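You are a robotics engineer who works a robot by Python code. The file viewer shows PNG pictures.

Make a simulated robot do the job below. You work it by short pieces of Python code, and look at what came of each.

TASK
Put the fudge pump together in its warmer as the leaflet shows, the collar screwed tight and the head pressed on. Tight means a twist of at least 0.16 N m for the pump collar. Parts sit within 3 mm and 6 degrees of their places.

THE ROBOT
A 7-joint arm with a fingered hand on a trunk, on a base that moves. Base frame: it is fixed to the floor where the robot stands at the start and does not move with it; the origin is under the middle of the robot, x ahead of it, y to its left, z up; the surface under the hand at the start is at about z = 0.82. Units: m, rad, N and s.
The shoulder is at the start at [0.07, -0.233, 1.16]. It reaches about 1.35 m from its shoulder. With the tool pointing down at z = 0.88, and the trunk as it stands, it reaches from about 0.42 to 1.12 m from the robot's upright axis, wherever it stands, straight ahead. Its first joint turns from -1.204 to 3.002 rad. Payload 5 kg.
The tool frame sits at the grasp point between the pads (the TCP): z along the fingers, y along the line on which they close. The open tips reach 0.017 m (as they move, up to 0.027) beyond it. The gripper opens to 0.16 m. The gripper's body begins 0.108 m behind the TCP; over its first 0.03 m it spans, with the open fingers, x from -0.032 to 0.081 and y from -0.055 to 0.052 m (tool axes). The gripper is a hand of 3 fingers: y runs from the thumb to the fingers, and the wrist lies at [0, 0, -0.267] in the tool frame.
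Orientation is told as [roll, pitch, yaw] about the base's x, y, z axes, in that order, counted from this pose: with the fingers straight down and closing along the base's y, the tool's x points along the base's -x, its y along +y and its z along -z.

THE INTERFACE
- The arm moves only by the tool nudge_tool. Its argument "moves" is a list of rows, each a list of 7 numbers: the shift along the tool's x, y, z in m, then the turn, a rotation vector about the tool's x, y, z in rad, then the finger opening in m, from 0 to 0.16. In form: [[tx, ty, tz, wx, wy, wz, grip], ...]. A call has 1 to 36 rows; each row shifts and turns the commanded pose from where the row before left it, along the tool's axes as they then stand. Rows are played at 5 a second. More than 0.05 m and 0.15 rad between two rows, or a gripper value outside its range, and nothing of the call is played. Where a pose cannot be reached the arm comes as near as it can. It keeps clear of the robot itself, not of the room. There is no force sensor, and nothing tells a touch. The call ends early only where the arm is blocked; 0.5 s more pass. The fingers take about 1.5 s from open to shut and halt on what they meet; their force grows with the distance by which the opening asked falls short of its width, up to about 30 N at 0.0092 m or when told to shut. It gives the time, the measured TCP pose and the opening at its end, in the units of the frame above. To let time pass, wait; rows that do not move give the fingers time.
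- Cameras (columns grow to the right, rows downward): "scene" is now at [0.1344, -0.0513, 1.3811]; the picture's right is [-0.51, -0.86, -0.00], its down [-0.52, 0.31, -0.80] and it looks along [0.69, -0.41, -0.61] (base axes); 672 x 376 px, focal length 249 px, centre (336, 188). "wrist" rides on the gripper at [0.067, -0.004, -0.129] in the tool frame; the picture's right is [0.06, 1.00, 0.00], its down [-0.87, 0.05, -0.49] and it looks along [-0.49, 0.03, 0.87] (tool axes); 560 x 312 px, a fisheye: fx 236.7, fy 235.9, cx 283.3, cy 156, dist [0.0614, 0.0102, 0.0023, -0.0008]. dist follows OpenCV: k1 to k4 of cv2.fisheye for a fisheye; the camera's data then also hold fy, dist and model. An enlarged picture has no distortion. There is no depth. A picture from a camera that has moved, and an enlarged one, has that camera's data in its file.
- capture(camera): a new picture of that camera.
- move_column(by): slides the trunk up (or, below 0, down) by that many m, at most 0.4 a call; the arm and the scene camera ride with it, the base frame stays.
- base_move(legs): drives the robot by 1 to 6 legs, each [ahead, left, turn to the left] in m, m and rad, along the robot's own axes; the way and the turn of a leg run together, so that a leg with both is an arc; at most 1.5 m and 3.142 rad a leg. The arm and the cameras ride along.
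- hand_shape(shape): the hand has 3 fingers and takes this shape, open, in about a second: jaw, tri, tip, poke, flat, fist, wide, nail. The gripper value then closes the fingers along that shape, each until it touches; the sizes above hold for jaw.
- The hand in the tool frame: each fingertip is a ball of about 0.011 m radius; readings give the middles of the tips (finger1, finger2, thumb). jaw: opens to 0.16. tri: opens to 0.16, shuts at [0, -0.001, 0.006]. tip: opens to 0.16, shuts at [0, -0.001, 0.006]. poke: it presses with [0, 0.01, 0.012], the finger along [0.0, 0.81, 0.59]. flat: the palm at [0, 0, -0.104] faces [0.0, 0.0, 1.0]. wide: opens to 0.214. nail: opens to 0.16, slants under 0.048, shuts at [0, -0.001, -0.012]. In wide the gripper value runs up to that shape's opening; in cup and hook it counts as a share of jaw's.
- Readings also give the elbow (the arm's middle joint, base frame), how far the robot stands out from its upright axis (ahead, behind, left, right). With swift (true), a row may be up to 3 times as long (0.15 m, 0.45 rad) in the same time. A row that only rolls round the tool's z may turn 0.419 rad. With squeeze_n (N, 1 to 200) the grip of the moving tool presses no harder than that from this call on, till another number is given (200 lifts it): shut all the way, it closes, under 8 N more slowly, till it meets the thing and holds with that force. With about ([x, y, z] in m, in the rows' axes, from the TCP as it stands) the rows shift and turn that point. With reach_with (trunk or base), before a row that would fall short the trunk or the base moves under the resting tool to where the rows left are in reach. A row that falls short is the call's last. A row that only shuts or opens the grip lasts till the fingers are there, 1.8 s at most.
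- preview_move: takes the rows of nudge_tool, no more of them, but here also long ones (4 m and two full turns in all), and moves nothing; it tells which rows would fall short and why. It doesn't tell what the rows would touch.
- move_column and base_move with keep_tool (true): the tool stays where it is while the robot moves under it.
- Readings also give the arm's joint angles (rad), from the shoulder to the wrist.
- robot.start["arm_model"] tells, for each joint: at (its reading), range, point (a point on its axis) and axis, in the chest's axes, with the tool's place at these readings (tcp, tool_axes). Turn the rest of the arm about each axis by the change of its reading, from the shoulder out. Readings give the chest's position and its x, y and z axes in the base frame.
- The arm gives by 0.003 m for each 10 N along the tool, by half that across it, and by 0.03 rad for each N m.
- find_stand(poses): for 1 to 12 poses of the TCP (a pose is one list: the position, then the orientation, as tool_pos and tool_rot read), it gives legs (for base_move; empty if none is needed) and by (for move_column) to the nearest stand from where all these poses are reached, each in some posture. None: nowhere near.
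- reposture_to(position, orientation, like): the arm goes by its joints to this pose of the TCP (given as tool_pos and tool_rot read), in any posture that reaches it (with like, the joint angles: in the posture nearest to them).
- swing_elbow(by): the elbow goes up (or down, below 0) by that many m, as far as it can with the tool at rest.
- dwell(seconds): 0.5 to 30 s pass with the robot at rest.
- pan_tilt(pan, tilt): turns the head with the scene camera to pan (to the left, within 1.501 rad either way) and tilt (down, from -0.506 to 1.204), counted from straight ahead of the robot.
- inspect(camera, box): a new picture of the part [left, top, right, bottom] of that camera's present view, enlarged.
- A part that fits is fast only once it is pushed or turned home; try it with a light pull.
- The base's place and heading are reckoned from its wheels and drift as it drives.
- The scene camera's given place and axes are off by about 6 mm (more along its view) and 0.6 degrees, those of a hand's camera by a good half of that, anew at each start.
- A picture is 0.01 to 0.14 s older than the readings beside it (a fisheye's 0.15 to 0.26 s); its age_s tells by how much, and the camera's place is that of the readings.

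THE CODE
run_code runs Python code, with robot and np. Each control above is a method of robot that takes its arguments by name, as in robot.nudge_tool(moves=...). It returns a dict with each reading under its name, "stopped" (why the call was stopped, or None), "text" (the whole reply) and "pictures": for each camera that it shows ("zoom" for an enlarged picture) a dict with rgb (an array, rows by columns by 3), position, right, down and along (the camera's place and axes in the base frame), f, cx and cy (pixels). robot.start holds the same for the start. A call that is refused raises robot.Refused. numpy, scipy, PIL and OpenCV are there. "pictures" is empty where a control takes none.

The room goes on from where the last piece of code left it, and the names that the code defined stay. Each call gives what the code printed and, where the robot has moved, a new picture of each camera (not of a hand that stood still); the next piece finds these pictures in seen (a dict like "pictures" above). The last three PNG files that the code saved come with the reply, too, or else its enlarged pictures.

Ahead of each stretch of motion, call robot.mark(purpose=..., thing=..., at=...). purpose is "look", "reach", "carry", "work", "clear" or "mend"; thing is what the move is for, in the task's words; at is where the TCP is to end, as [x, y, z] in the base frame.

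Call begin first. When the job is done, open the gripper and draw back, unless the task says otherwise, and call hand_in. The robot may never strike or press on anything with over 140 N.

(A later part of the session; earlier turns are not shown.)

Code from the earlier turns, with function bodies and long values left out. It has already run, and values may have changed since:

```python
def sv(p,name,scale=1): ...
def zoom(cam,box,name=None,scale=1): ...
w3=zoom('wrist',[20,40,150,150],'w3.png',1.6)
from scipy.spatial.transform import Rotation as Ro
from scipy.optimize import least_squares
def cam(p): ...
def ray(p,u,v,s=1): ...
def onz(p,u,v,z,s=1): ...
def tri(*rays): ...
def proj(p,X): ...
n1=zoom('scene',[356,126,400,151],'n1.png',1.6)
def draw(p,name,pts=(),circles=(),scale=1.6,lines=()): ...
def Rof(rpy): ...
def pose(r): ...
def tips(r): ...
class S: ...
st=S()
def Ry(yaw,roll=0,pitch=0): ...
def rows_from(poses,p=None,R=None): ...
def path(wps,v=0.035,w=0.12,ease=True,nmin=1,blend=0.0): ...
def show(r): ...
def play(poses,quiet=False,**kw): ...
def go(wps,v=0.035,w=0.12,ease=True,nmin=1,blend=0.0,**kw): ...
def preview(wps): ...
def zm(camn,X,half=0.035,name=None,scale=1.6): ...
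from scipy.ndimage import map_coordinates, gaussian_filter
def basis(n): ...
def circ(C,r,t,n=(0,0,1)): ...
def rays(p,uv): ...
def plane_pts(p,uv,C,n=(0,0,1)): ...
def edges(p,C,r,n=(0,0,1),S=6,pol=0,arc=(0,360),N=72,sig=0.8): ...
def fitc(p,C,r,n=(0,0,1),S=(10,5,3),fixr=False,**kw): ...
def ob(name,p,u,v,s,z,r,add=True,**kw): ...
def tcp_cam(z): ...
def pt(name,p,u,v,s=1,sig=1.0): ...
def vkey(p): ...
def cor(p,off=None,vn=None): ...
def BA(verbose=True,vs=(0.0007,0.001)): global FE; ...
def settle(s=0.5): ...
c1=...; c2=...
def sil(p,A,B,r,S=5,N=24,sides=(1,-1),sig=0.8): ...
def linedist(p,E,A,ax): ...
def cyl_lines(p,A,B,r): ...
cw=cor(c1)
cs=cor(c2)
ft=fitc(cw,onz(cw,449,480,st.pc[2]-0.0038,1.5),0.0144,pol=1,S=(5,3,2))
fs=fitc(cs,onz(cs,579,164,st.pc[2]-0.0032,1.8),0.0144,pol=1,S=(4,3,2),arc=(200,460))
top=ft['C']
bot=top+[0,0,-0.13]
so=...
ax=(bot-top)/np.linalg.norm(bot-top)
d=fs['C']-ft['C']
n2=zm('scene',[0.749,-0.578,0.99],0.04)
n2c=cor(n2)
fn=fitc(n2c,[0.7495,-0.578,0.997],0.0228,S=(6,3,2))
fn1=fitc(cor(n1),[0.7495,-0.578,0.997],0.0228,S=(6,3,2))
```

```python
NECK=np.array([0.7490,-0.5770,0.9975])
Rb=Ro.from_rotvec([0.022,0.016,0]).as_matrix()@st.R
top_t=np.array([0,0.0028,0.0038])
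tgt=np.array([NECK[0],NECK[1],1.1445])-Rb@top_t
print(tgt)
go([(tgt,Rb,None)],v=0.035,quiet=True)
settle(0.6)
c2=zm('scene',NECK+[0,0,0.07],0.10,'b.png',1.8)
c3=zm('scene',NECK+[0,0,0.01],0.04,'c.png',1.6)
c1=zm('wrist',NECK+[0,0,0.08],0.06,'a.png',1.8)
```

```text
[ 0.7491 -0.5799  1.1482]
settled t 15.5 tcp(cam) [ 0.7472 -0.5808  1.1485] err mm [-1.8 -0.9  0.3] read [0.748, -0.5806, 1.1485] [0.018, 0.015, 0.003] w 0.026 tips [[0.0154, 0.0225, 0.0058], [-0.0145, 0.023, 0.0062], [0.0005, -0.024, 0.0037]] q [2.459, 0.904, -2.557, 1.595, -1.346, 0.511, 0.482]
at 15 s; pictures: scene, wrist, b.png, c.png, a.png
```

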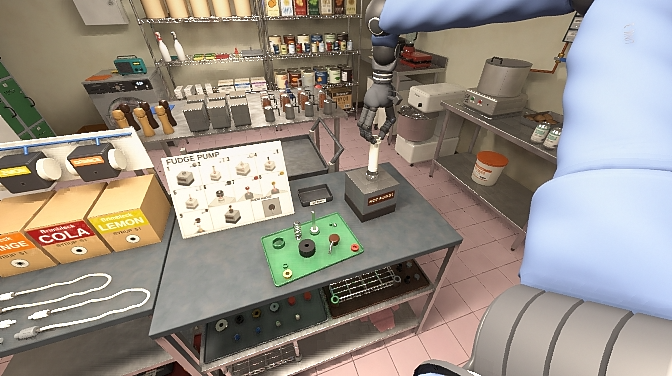

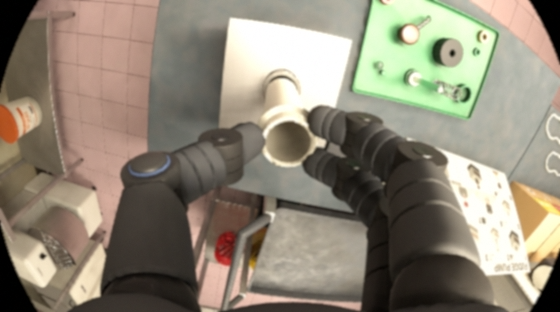

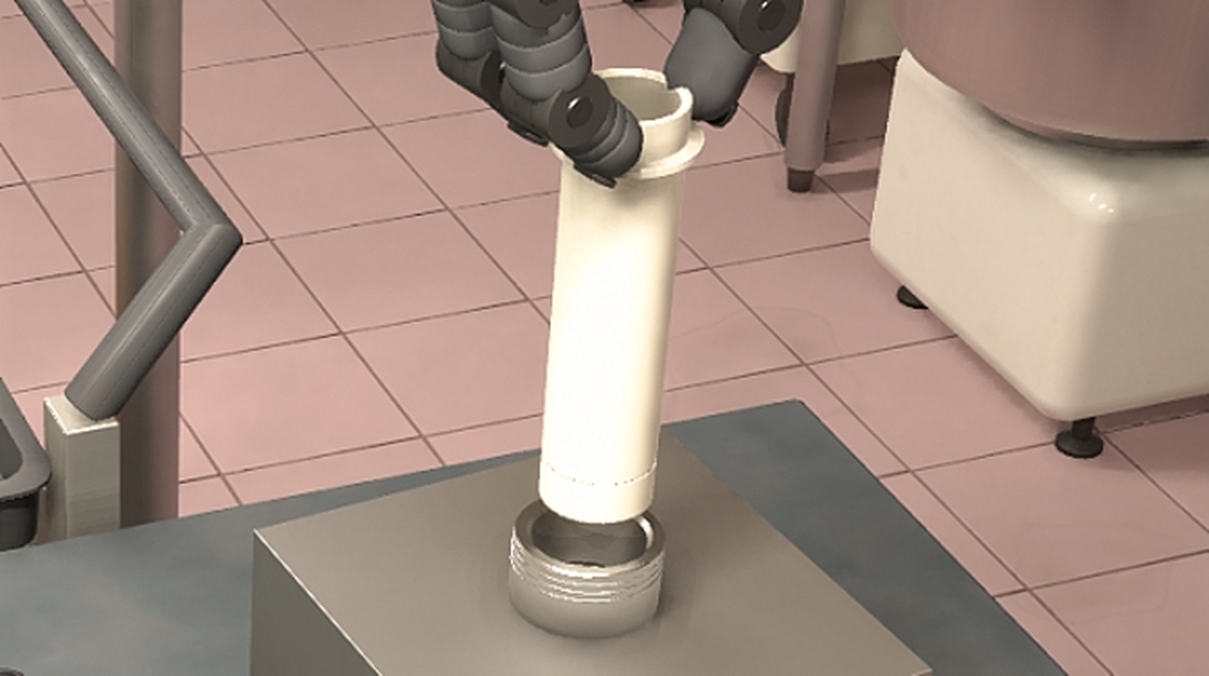

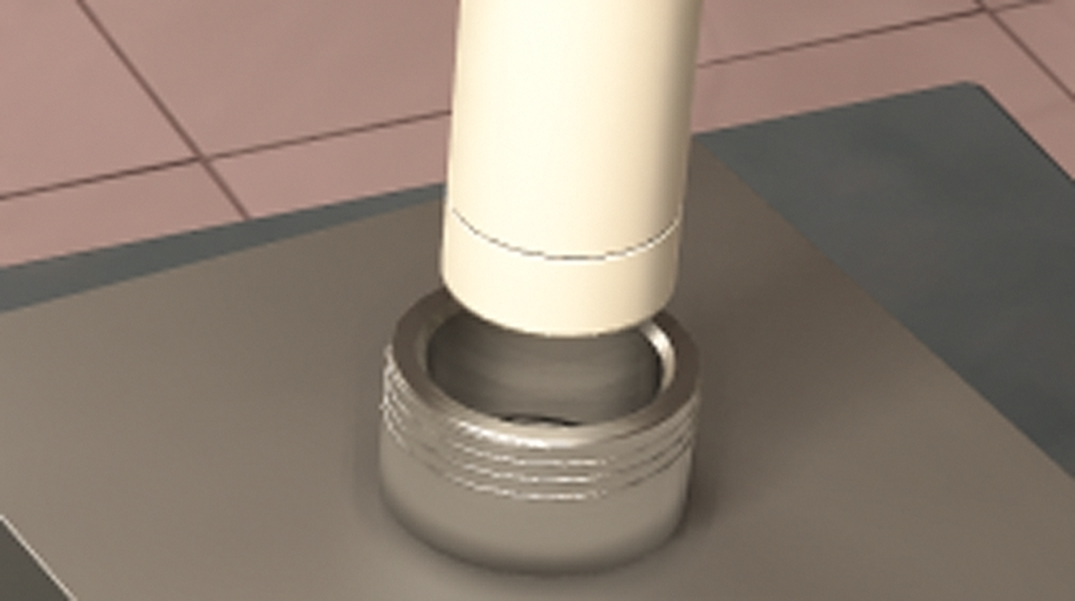

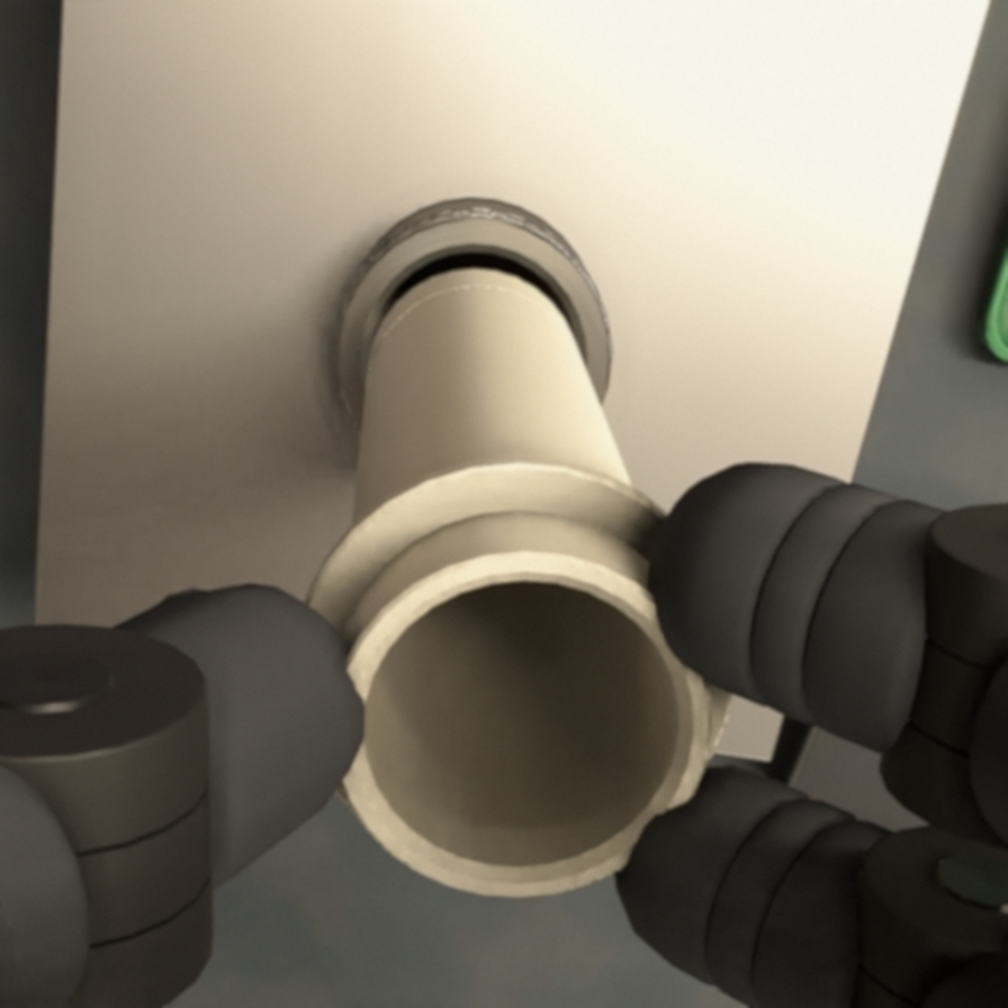

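```python
cw=cor(c1); cs=cor(c3); cs2=cor(c2)
fn=fitc(cs,NECK,0.0229,S=(5,3,2),arc=(40,240)); print('neck scene',fn['C'],fn['r'],fn['rms'],fn['n'])
fn0=fitc(n2c,NECK,0.0229,S=(5,3,2)); print('neck scene before',fn0['C'],fn0['r'])
fb=fitc(cs,[NECK[0],NECK[1]-0.001,1.0135],0.0172,S=(8,4,2),arc=(60,220),pol=-1); print('bottom scene',fb['C'],fb['r'],fb['rms'],fb['n'])
wz=zm('wrist',NECK+[-0.005,0,0.008],0.04); wc=cor(wz)
fnw=fitc(wc,NECK,0.0195,S=(8,4,2),arc=(115,245),pol=1); print('neck wrist (chamfer top)',fnw['C'],fnw['r'],fnw['rms'],fnw['n'])
fbw=fitc(wc,[NECK[0],NECK[1],1.0135],0.0172,S=(8,4,2),arc=(110,250),pol=-1); print('bottom wrist',fbw['C'],fbw['r'],fbw['rms'],fbw['n'])
ft=fitc(cw,onz(cw,521,722,st.pc[2]-0.0038,1.8),0.0144,pol=1,S=(5,3,2)); print('top',ft['C'],ft['r'],ft['rms'],st.Rc.T@(ft['C']-st.pc))
draw(wc,'a.png',circles=[(fnw['C'],fnw['r']),(fnw['C'],0.0229),(fbw['C'],fbw['r'])],scale=1.8)
draw(cs,'b.png',circles=[(fn0['C'],0.0229),(fn0['C'],0.0195),(fn0['C']-[0,0,0.0015],0.018),(fb['C'],fb['r'])],scale=1.8)
```

```text
neck scene [ 0.7487 -0.5767  0.9975] 0.022839464150729148 0.702719971966324 52
neck scene before [ 0.7499 -0.5775  0.9975] 0.022953706016085162
bottom scene [ 0.7485 -0.5769  1.0135] 0.0173313803430539 0.551813877260147 72
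neck wrist (chamfer top) [ 0.7519 -0.578   0.9975] 0.022432846228427398 0.586585067610975 31
bottom wrist [ 0.7534 -0.5789  1.0135] 0.021192866318144394 0.47833562816589353 29
top [ 0.7473 -0.5781  1.1447] 0.014371897902135472 0.38825324633661384 [-0.0002  0.0026  0.0038]
at 15 s; pictures: a.png, b.png
```

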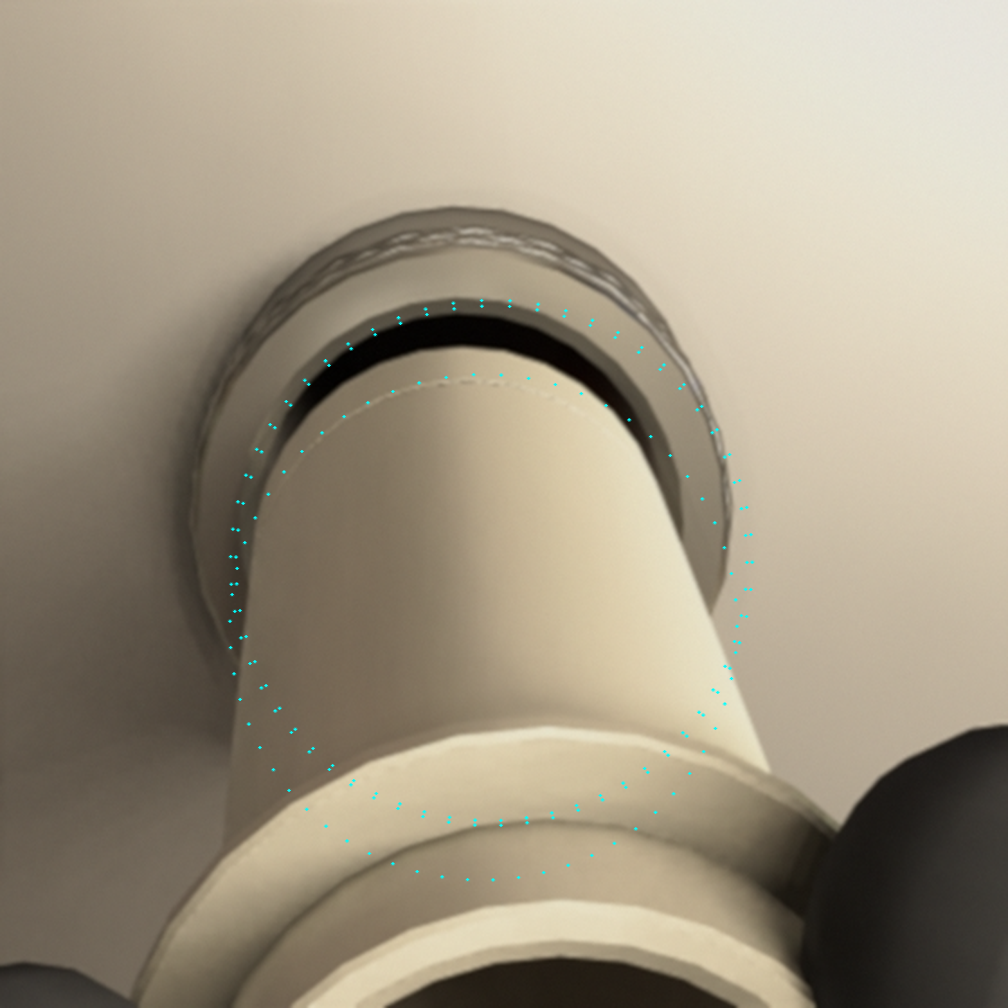

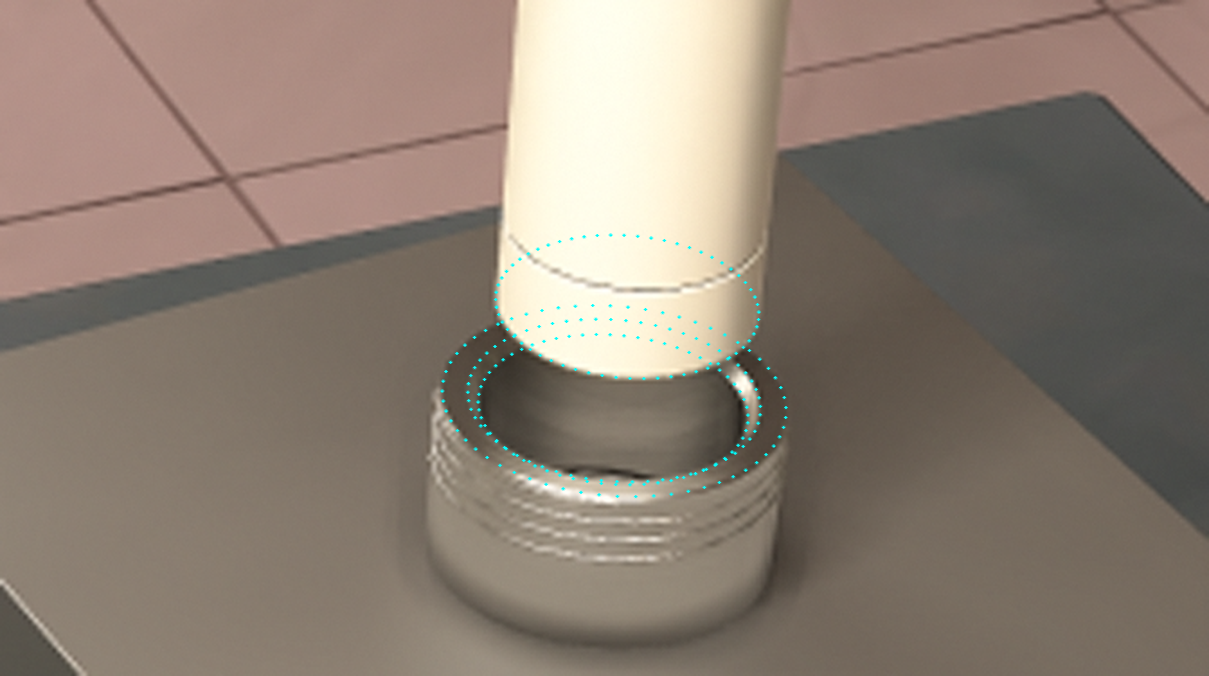

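```python
def clk(p,pts,s,z,r=None,n=(0,0,1)):
    uv=(np.array(pts,float)+.5)/s-.5; Q=plane_pts(p,uv,[0,0,z])
    c0=Q.mean(0)[:2]
    if r is None:
        so=least_squares(lambda x:np.linalg.norm(Q[:,:2]-x[:2],axis=1)-x[2],[*c0,0.015],x_scale=1e-3); return np.array([*so.x[:2],z]),so.x[2]
    so=least_squares(lambda x:np.linalg.norm(Q[:,:2]-x,axis=1)-r,c0,x_scale=1e-3); return np.array([*so.x,z]),r
def fitxy(p,C,r,n=(0,0,1),S=(4,2.5),**kw):
    C=np.array(C,float); a,b,n=basis(n)
    for s_ in S:
        E=edges(p,C,r,n,s_,**kw); k=p['f']/np.linalg.norm(C-p['position']); Q=plane_pts(p,E,C,n)
        so=least_squares(lambda x:(np.linalg.norm(Q-(C+x[0]*a+x[1]*b),axis=1)-r)*k,[0,0],loss='soft_l1',f_scale=0.5,x_scale=1e-3); C=C+so.x[0]*a+so.x[1]*b
    good=np.abs(so.fun)<1.5
    return dict(C=C,r=r,E=E[good],rms=float(np.sqrt(np.mean(so.fun[good]**2))),n=int(good.sum()),N=len(E),p=p)
Cn,rn=clk(wc,[(197,510),(728,510),(463,249),(275,330),(650,325)],1.8,0.9975); print(Cn,rn)
f1_=fitc(wc,Cn,0.0191,S=(3,2),arc=(100,260),pol=1); print('neck chamfer top',f1_['C'],f1_['r'],f1_['rms'],f1_['n'])
Cb,_=clk(wc,[(463,347),(300,428),(628,425)],1.8,1.0135,0.0172)
f2_=fitxy(wc,Cb,0.0172,arc=(120,240),pol=-1); print('bottom',f2_['C'],f2_['rms'],f2_['n'])
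draw(wc,'a.png',circles=[(f1_['C'],f1_['r']),(f1_['C'],0.0229),(f2_['C'],0.0172)],scale=1.8)
```

```text
[ 0.7483 -0.5807  0.9975] 0.023155006590191336
neck chamfer top [ 0.7482 -0.5808  0.9975] 0.01920251784023546 0.2402412210377967 64
bottom [ 0.7474 -0.581   1.0135] 0.18327007393456 72
at 15 s; pictures: a.png
```

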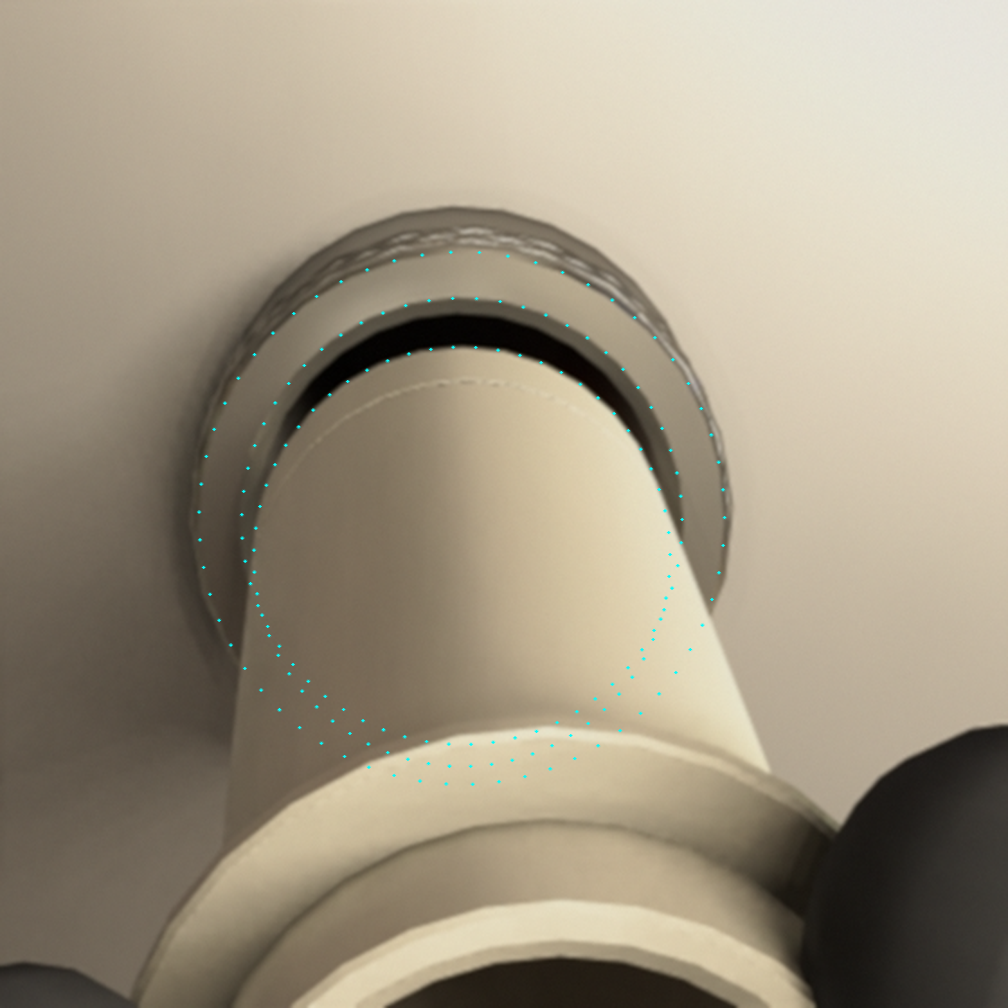

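```python
top=np.array([0.7485,-0.577,1.1445]); bot=np.array([0.7485,-0.5769,1.0135])
for S_ in (8,4,3):
    ax=(bot-top)/np.linalg.norm(bot-top)
    Es=sil(cs2,top+ax*0.04,top+ax*0.125,0.0172,S=S_)
    lat=np.array([0.65,0.76,0])
    def f(x):
        t=top+x[0]*lat;b=bot+x[1]*lat; return (linedist(cs2,Es,t,(b-t)/np.linalg.norm(b-t))-x[2])*cs2['f']/0.92
    so=least_squares(f,[0,0,0.0172],loss='cauchy',f_scale=0.7,x_scale=1e-3); top=top+so.x[0]*lat; bot=bot+so.x[1]*lat
print(top,bot,so.x[2],'lateral top-bot mm',(top-bot)@lat*1000, 'wrist says',(ft['C']-f2_['C'])@lat*1000)
print('camera rot in tool',Ro.from_matrix(st.Rc.T@cam(c1)[1]).as_rotvec())
print(st.last['text'])
draw(cs2,'b.png',circles=[(ft['C'],0.0144),(bot,0.0172)],lines=cyl_lines(cs2,top,bot,0.0172),scale=1.8)
w5=zm('wrist',[0.66,-0.28,0.85],0.17,'a.png',1.8)
draw(cor(w5),'a.png',circles=[(FE[k][:3],FE[k][3]) for k in ('red','yellow','collar')],pts=[FE[k] for k in ('rod','ball','peg')],scale=1.8)
```

```text
[ 0.7505 -0.5747  1.1445] [ 0.7493 -0.5759  1.0135] 0.016167800899080143 lateral top-bot mm 1.6422914423786728 wrist says 2.166798229449982
camera rot in tool [-0.4119 -0.3872  1.4709]
clock: 15.5
tool_pos: [0.748, -0.5806, 1.1485]
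tool_rot: [0.018, 0.015, 0.003]
width: 0.026
shape: jaw
fingertips: [[0.0154, 0.0225, 0.0058], [-0.0145, 0.023, 0.0062], [0.0005, -0.024, 0.0037]]
joint angles: [2.459, 0.904, -2.557, 1.595, -1.346, 0.511, 0.482]
elbow: [0.3217, -0.66, 1.5738]
trunk travel left (down, up): [-0.7, 0.24]
robot x, y, heading: [0.0007, 0.0001, 0.001]
stands out: [0.809, 0.28, 0.28, 0.768]
chest position: [0.0049, -0.0077, 1.3091]
chest axes: [[1.0, -0.0001, -0.0039], [0.0001, 1.0, 0.0056], [0.0039, -0.0056, 1.0]]
head pan, tilt: [-0.534, 0.646]
at 15 s; pictures: b.png, a.png
```

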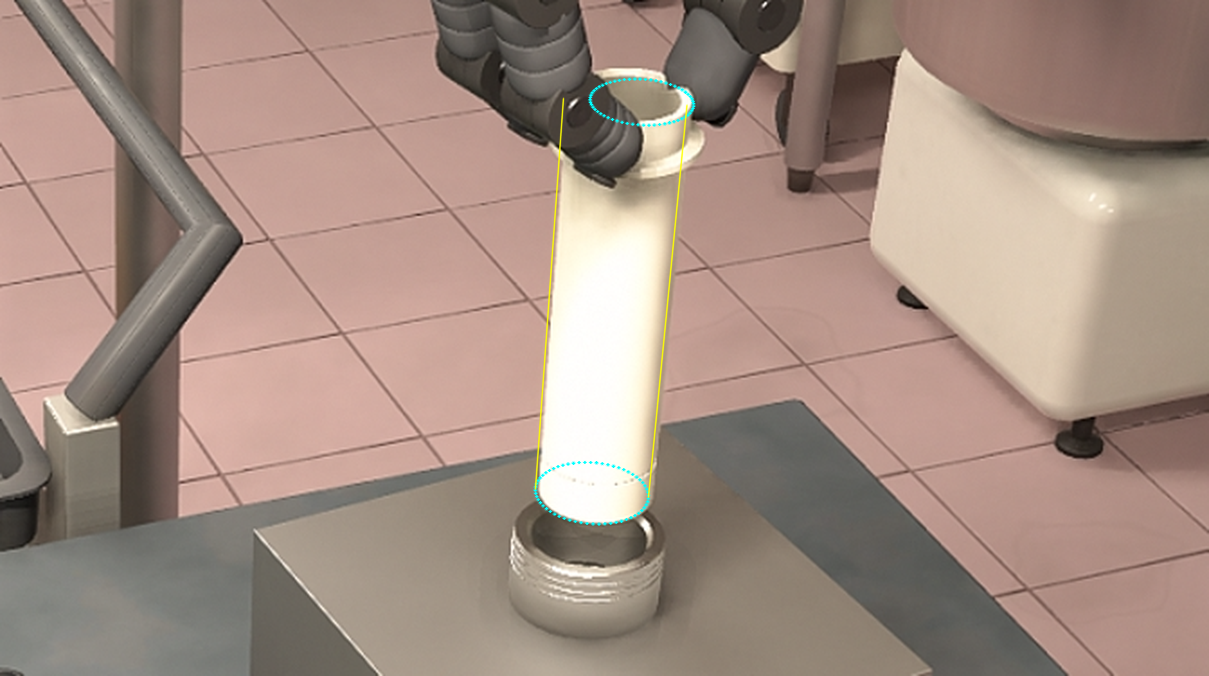

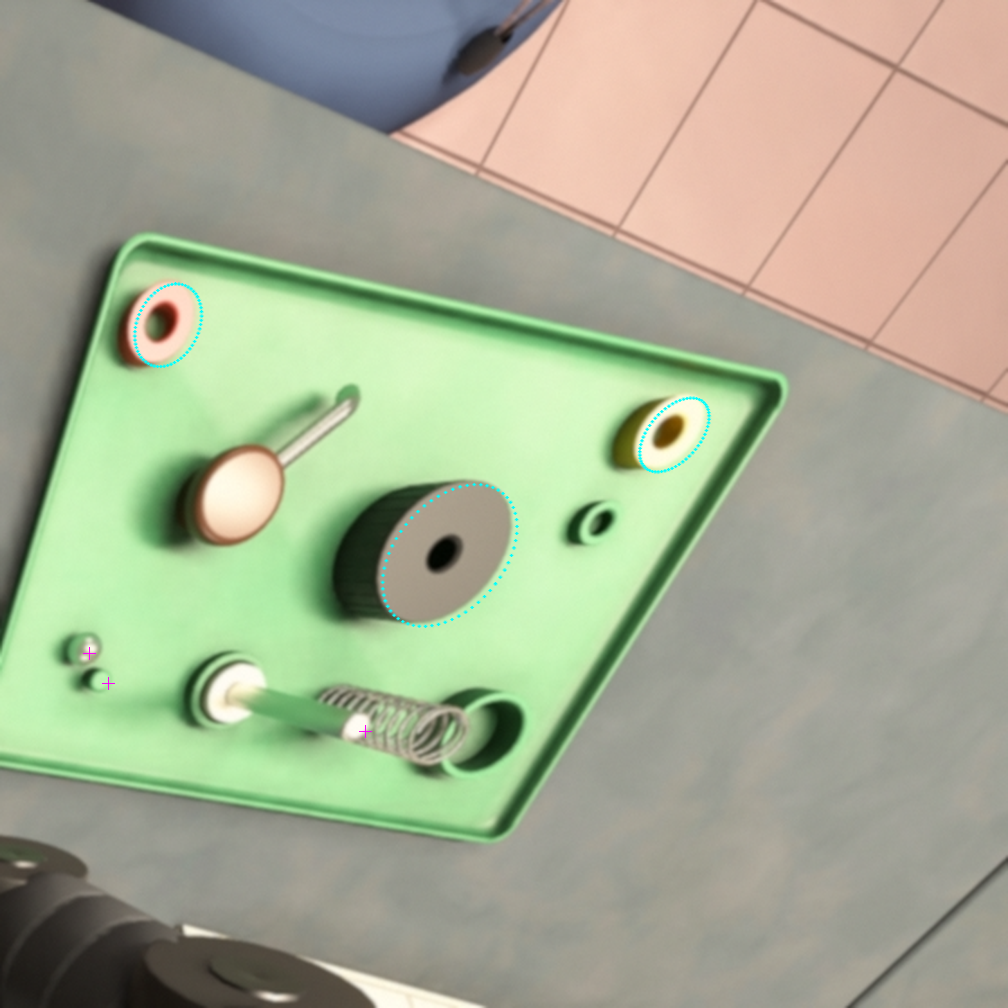

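```python
dR=Ro.from_rotvec([0.019,0,0]).as_matrix(); piv=st.p+np.array([0,0,-0.135])
p1=piv+dR@(st.p-piv)+[0.0006,0.0001,0]; R1=dR@st.R
play([(p1+[0,0,-0.005],R1,0),(p1+[0,0,-0.010],R1,0),(p1+[0,0,-0.014],R1,0),(p1+[0,0,-0.018],R1,0),(p1+[0,0,-0.023],R1,0),(p1+[0,0,-0.030],R1,0),(p1+[0,0,-0.036],R1,0)],quiet=True)
settle()
c2=zm('scene',NECK+[0,0,0.05],0.09,'b.png',1.8)
c1=zm('wrist',NECK+[0,0,0.06],0.05,'a.png',1.5); cw=cor(c1)
ft=fitc(cw,st.pc+st.Rc@top_t,0.0144,pol=1,S=(8,3,2)); print('top',ft['C'],ft['r'],ft['rms'],st.Rc.T@(ft['C']-st.pc))
```

```text
settled t 17.9 tcp(cam) [ 0.7503 -0.5841  1.1133] err mm [ 0.6 -1.7  1.1] read [0.749, -0.5857, 1.1127] [0.039, 0.013, 0.003] w 0.0255 tips [[0.0154, 0.0225, 0.0058], [-0.0145, 0.023, 0.0062], [0.0005, -0.024, 0.0037]] q [2.403, 0.941, -2.525, 1.597, -1.323, 0.478, 0.485]
top [ 0.7499 -0.5813  1.1096] 0.014379662750044113 0.16564682922818247 [0.0003 0.0027 0.0038]
at 18 s; pictures: scene, wrist, b.png, a.png
```

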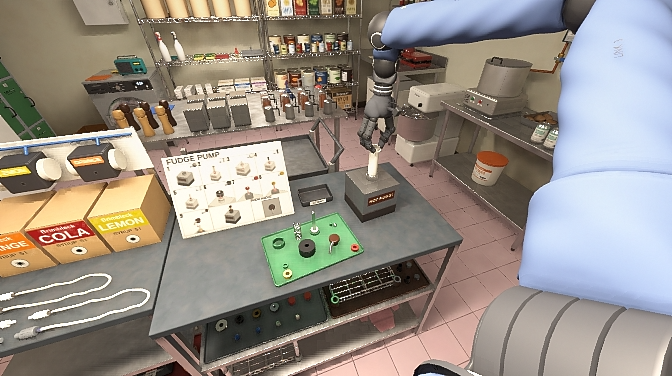

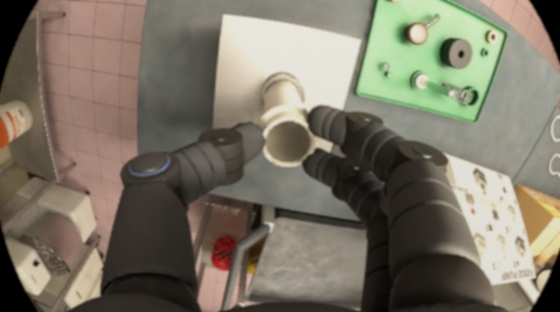

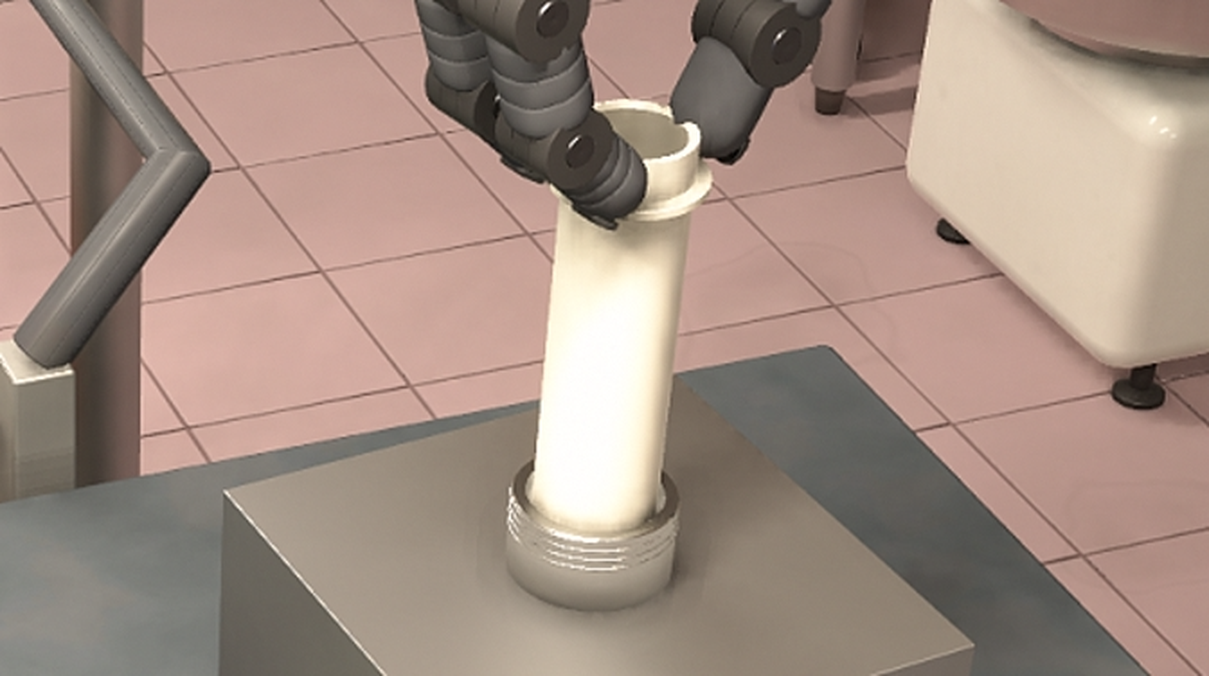

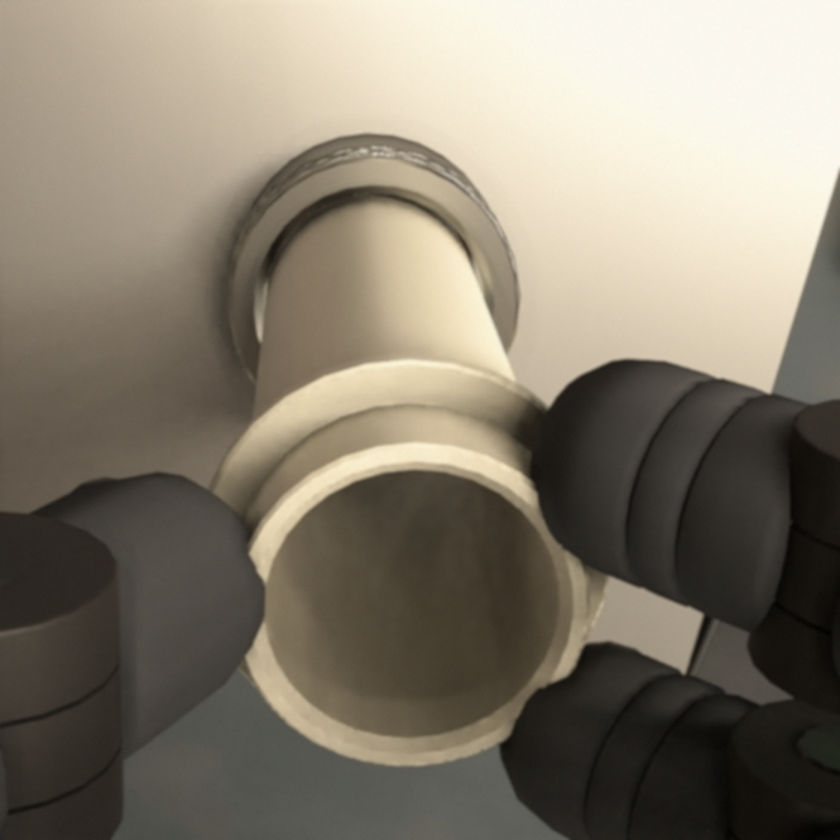

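```python
go([(st.p+[0,0.0003,-0.097],None,None)],v=0.016,quiet=True)
settle()
c2=zm('scene',NECK+[0,0,0.01],0.04,'b.png',1.6)
c1=zm('wrist',NECK+[0,0,0.01],0.045,'a.png',1.5); cw=cor(c1)
ft=fitc(cw,st.pc+st.Rc@top_t,0.0144,pol=1,S=(8,3,2)); print('top',ft['C'],ft['r'],ft['rms'],st.Rc.T@(ft['C']-st.pc),st.p)
```

```text
settled t 20.3 tcp(cam) [ 0.7511 -0.58    1.0262] err mm [ 1.4  2.  11. ] read [0.7488, -0.5805, 1.0243] [0.045, 0.008, 0.006] w 0.0002 tips [[0.0148, 0.0057, 0.0039], [-0.015, 0.0059, 0.0047], [0.001, -0.0078, 0.0044]] q [2.208, 1.016, -2.384, 1.604, -1.295, 0.353, 0.494]
top [ 0.751  -0.5781  1.0225] 0.014597614371037975 3.7362247212902334e-07 [0.0001 0.0017 0.0038] [ 0.7497 -0.582   1.0152]
at 20 s; pictures: scene, wrist, b.png, a.png
```

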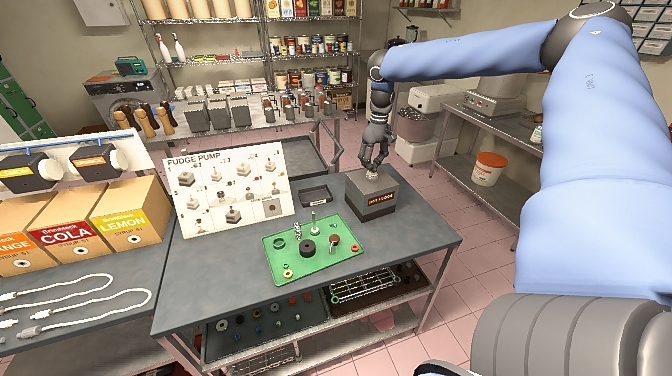

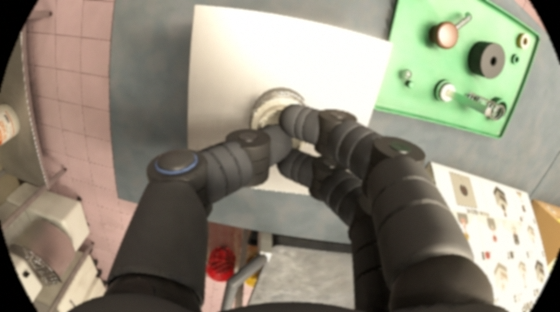

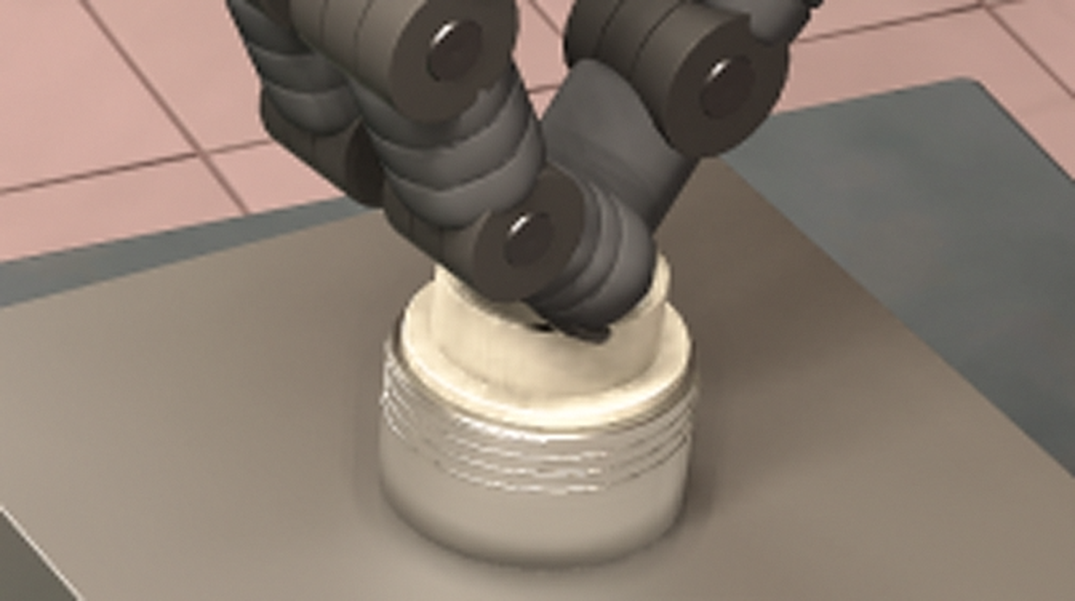

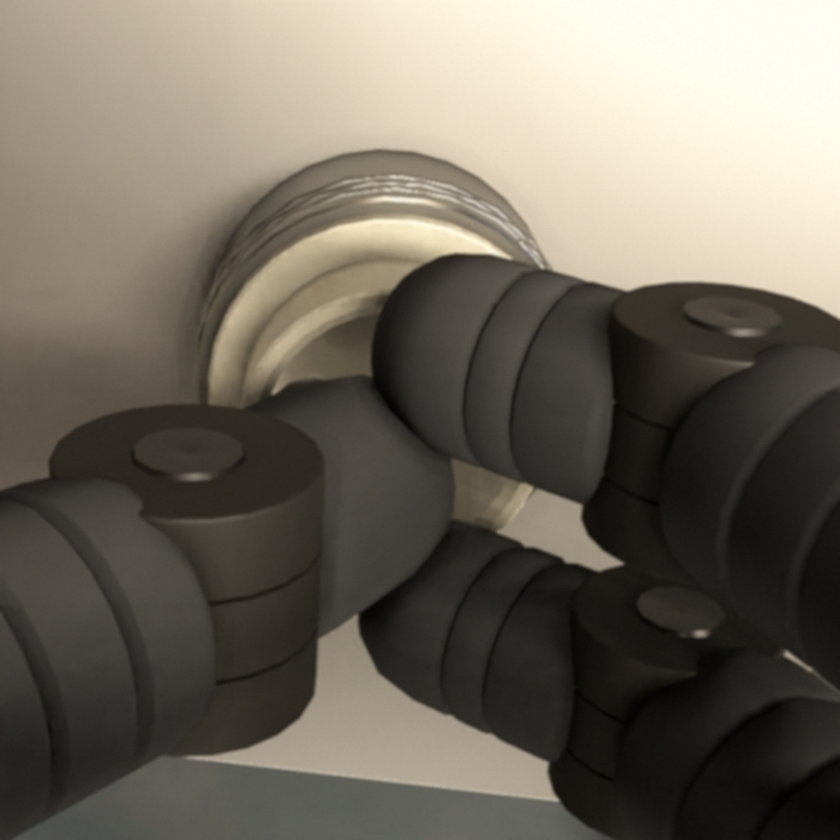

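```python
robot.mark(purpose='clear',thing='pump barrel',at=[0.7497,-0.580,1.075])
go([(st.p+[0,0.0005,0.025],None,0.0),([0.7497,-0.580,1.075],Ry(0),0.06)],v=0.02,quiet=True,squeeze_n=5)
robot.mark(purpose='reach',thing='valve ball',at=[0.719,-0.391,0.845])
r=robot.hand_shape(shape='nail'); st.last=r; st.g=0.16; show(r)
settle()
c2=zm('scene',NECK+[0,0,0.01],0.04,'b.png',1.6)
c1=zm('wrist',NECK+[0,0,0.01],0.04); cw=cor(c1)
ft=fitc(cw,[0.749,-0.580,1.0108],0.0144,pol=1,S=(16,5,2),fixr=False); print('top',ft['C'],ft['r'],ft['rms'],ft['n'],st.p)
draw(cw,'a.png',circles=[(ft['C'],ft['r'])],scale=1.5)
c3=zm('scene',st.p+[0,0,0.04],0.10,'c.png',1.6)
```

```text
t 22.8 stopped None pos [ 0.7482 -0.5814  1.0756] rot [-0.002, -0.004, -0.003] w 0.1597 | err mm [-1.5 -1.4  0.6] mrad [-2. -4. -3.]
  q [2.29, 1.0, -2.384, 1.63, -1.368, 0.344, 0.513] tips [[0.0146, 0.0888, 0.0065], [-0.0149, 0.0888, 0.0068], [-0.0009, -0.0911, 0.0048]] chest [0.0059, -0.0077, 1.3082]
settled t 23.3 tcp(cam) [ 0.7504 -0.5798  1.0752] err mm [0.7 0.2 0.2] read [0.7481, -0.5814, 1.0756] [-0.002, -0.004, -0.003] w 0.1592 tips [[0.0157, 0.0898, 0.0071], [-0.0164, 0.0897, 0.0057], [-0.0001, -0.0922, 0.0049]] q [2.29, 1.0, -2.384, 1.63, -1.368, 0.344, 0.513]
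top [ 0.7501 -0.5796  1.0108] 0.014351206177959342 0.14645965934753669 72 [ 0.7497 -0.58    1.075 ]
at 23 s; pictures: scene, wrist, b.png, a.png, c.png
```

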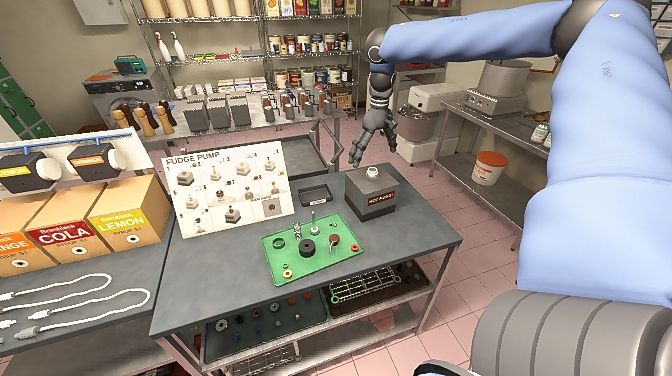

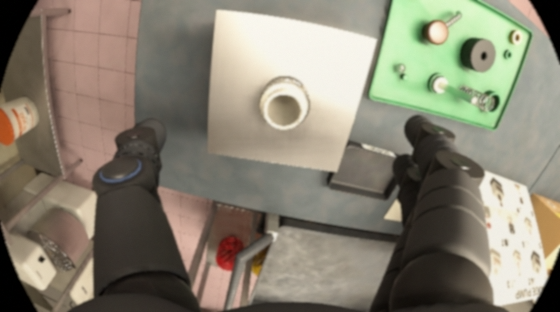

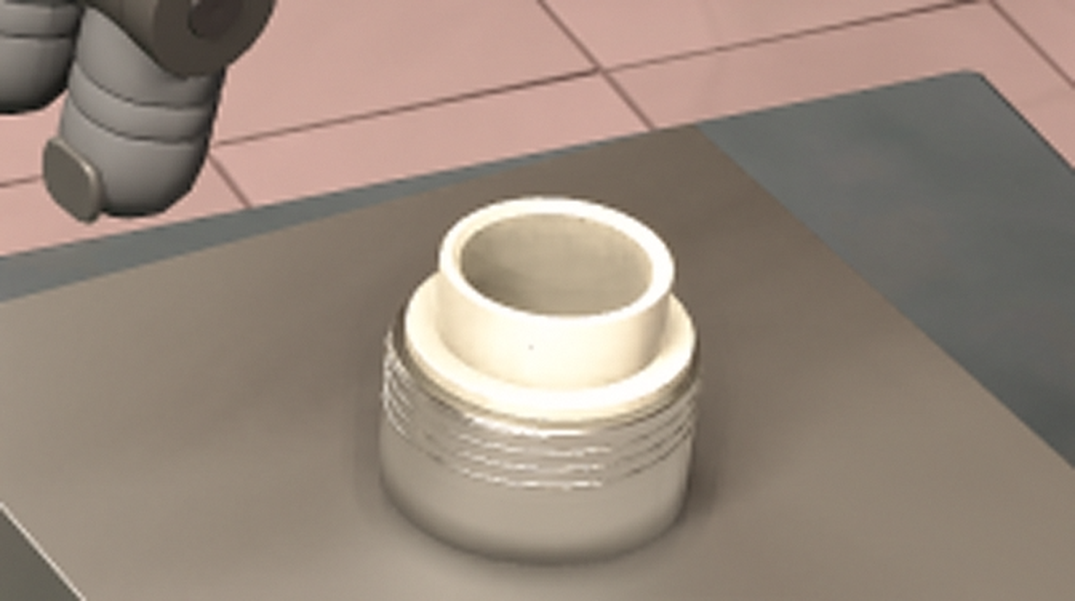

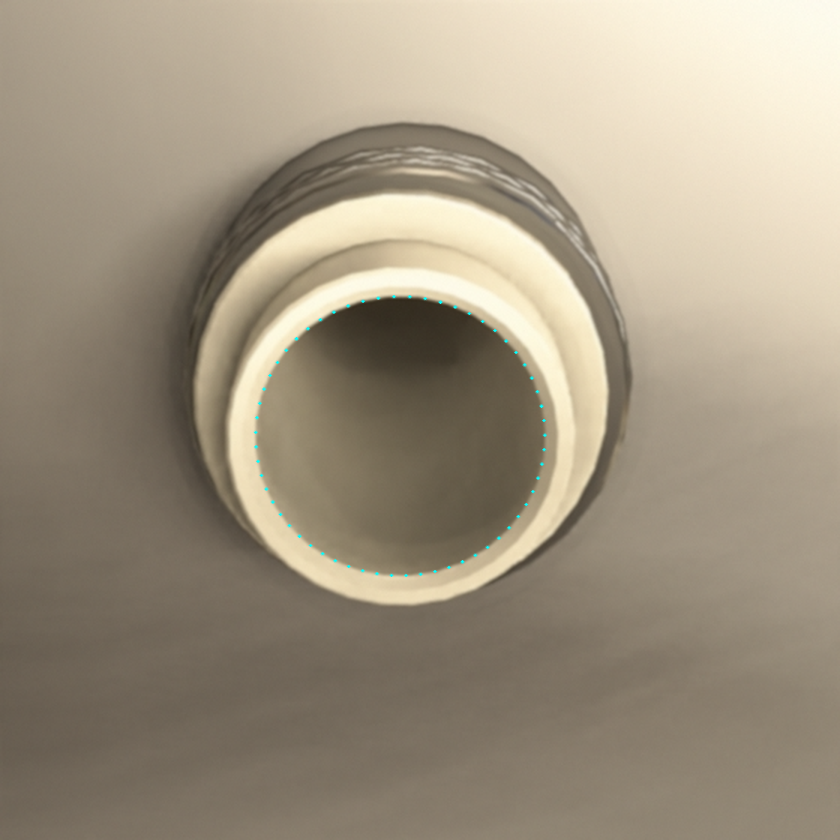

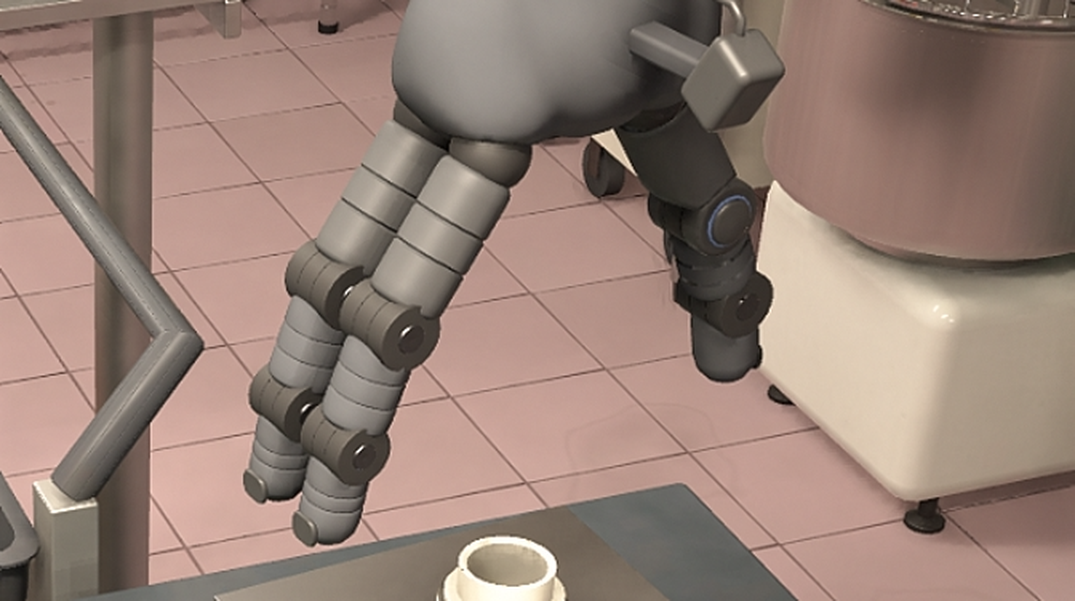

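```python
AX=np.array([0.7498,-0.5797])
go([([0.722,-0.40,1.03],Ry(0.5),0.045),([0.719,-0.391,0.885],Ry(0.72),0.03)],v=0.04,w=0.14,blend=1.2,quiet=True)
settle(0.7)
T=st.pc+np.array(st.last['fingertips'])@st.Rc.T
c1=zm('wrist',[0.719,-0.391,0.86],0.055); cw=cor(c1)
draw(cw,'a.png',pts=list(T)+[FE['peg']],circles=[(FE['ball'],0.0073,FE['ball']-cw['position'])]+[(t,0.011,t-c1['position']) for t in T],scale=1.8)
c2=zm('scene',[0.719,-0.391,0.865],0.055); cs=cor(c2)
draw(cs,'b.png',pts=list(T)+[FE['peg']],circles=[(FE['ball'],0.0073,FE['ball']-cs['position'])]+[(t,0.011,t-c2['position']) for t in T],scale=1.8)
```

```text
settled t 26.4 tcp(cam) [ 0.7185 -0.3918  0.8853] err mm [-0.5 -0.8  0.3] read [0.7181, -0.393, 0.885] [-0.003, 0.002, 0.718] w 0.0307 tips [[0.0152, 0.0252, -0.0114], [-0.0148, 0.0262, -0.0128], [-0.0002, -0.0271, -0.0126]] q [1.913, 0.906, -2.206, 1.869, -1.169, 0.086, 0.197]
at 26 s; pictures: scene, wrist, a.png, b.png
```

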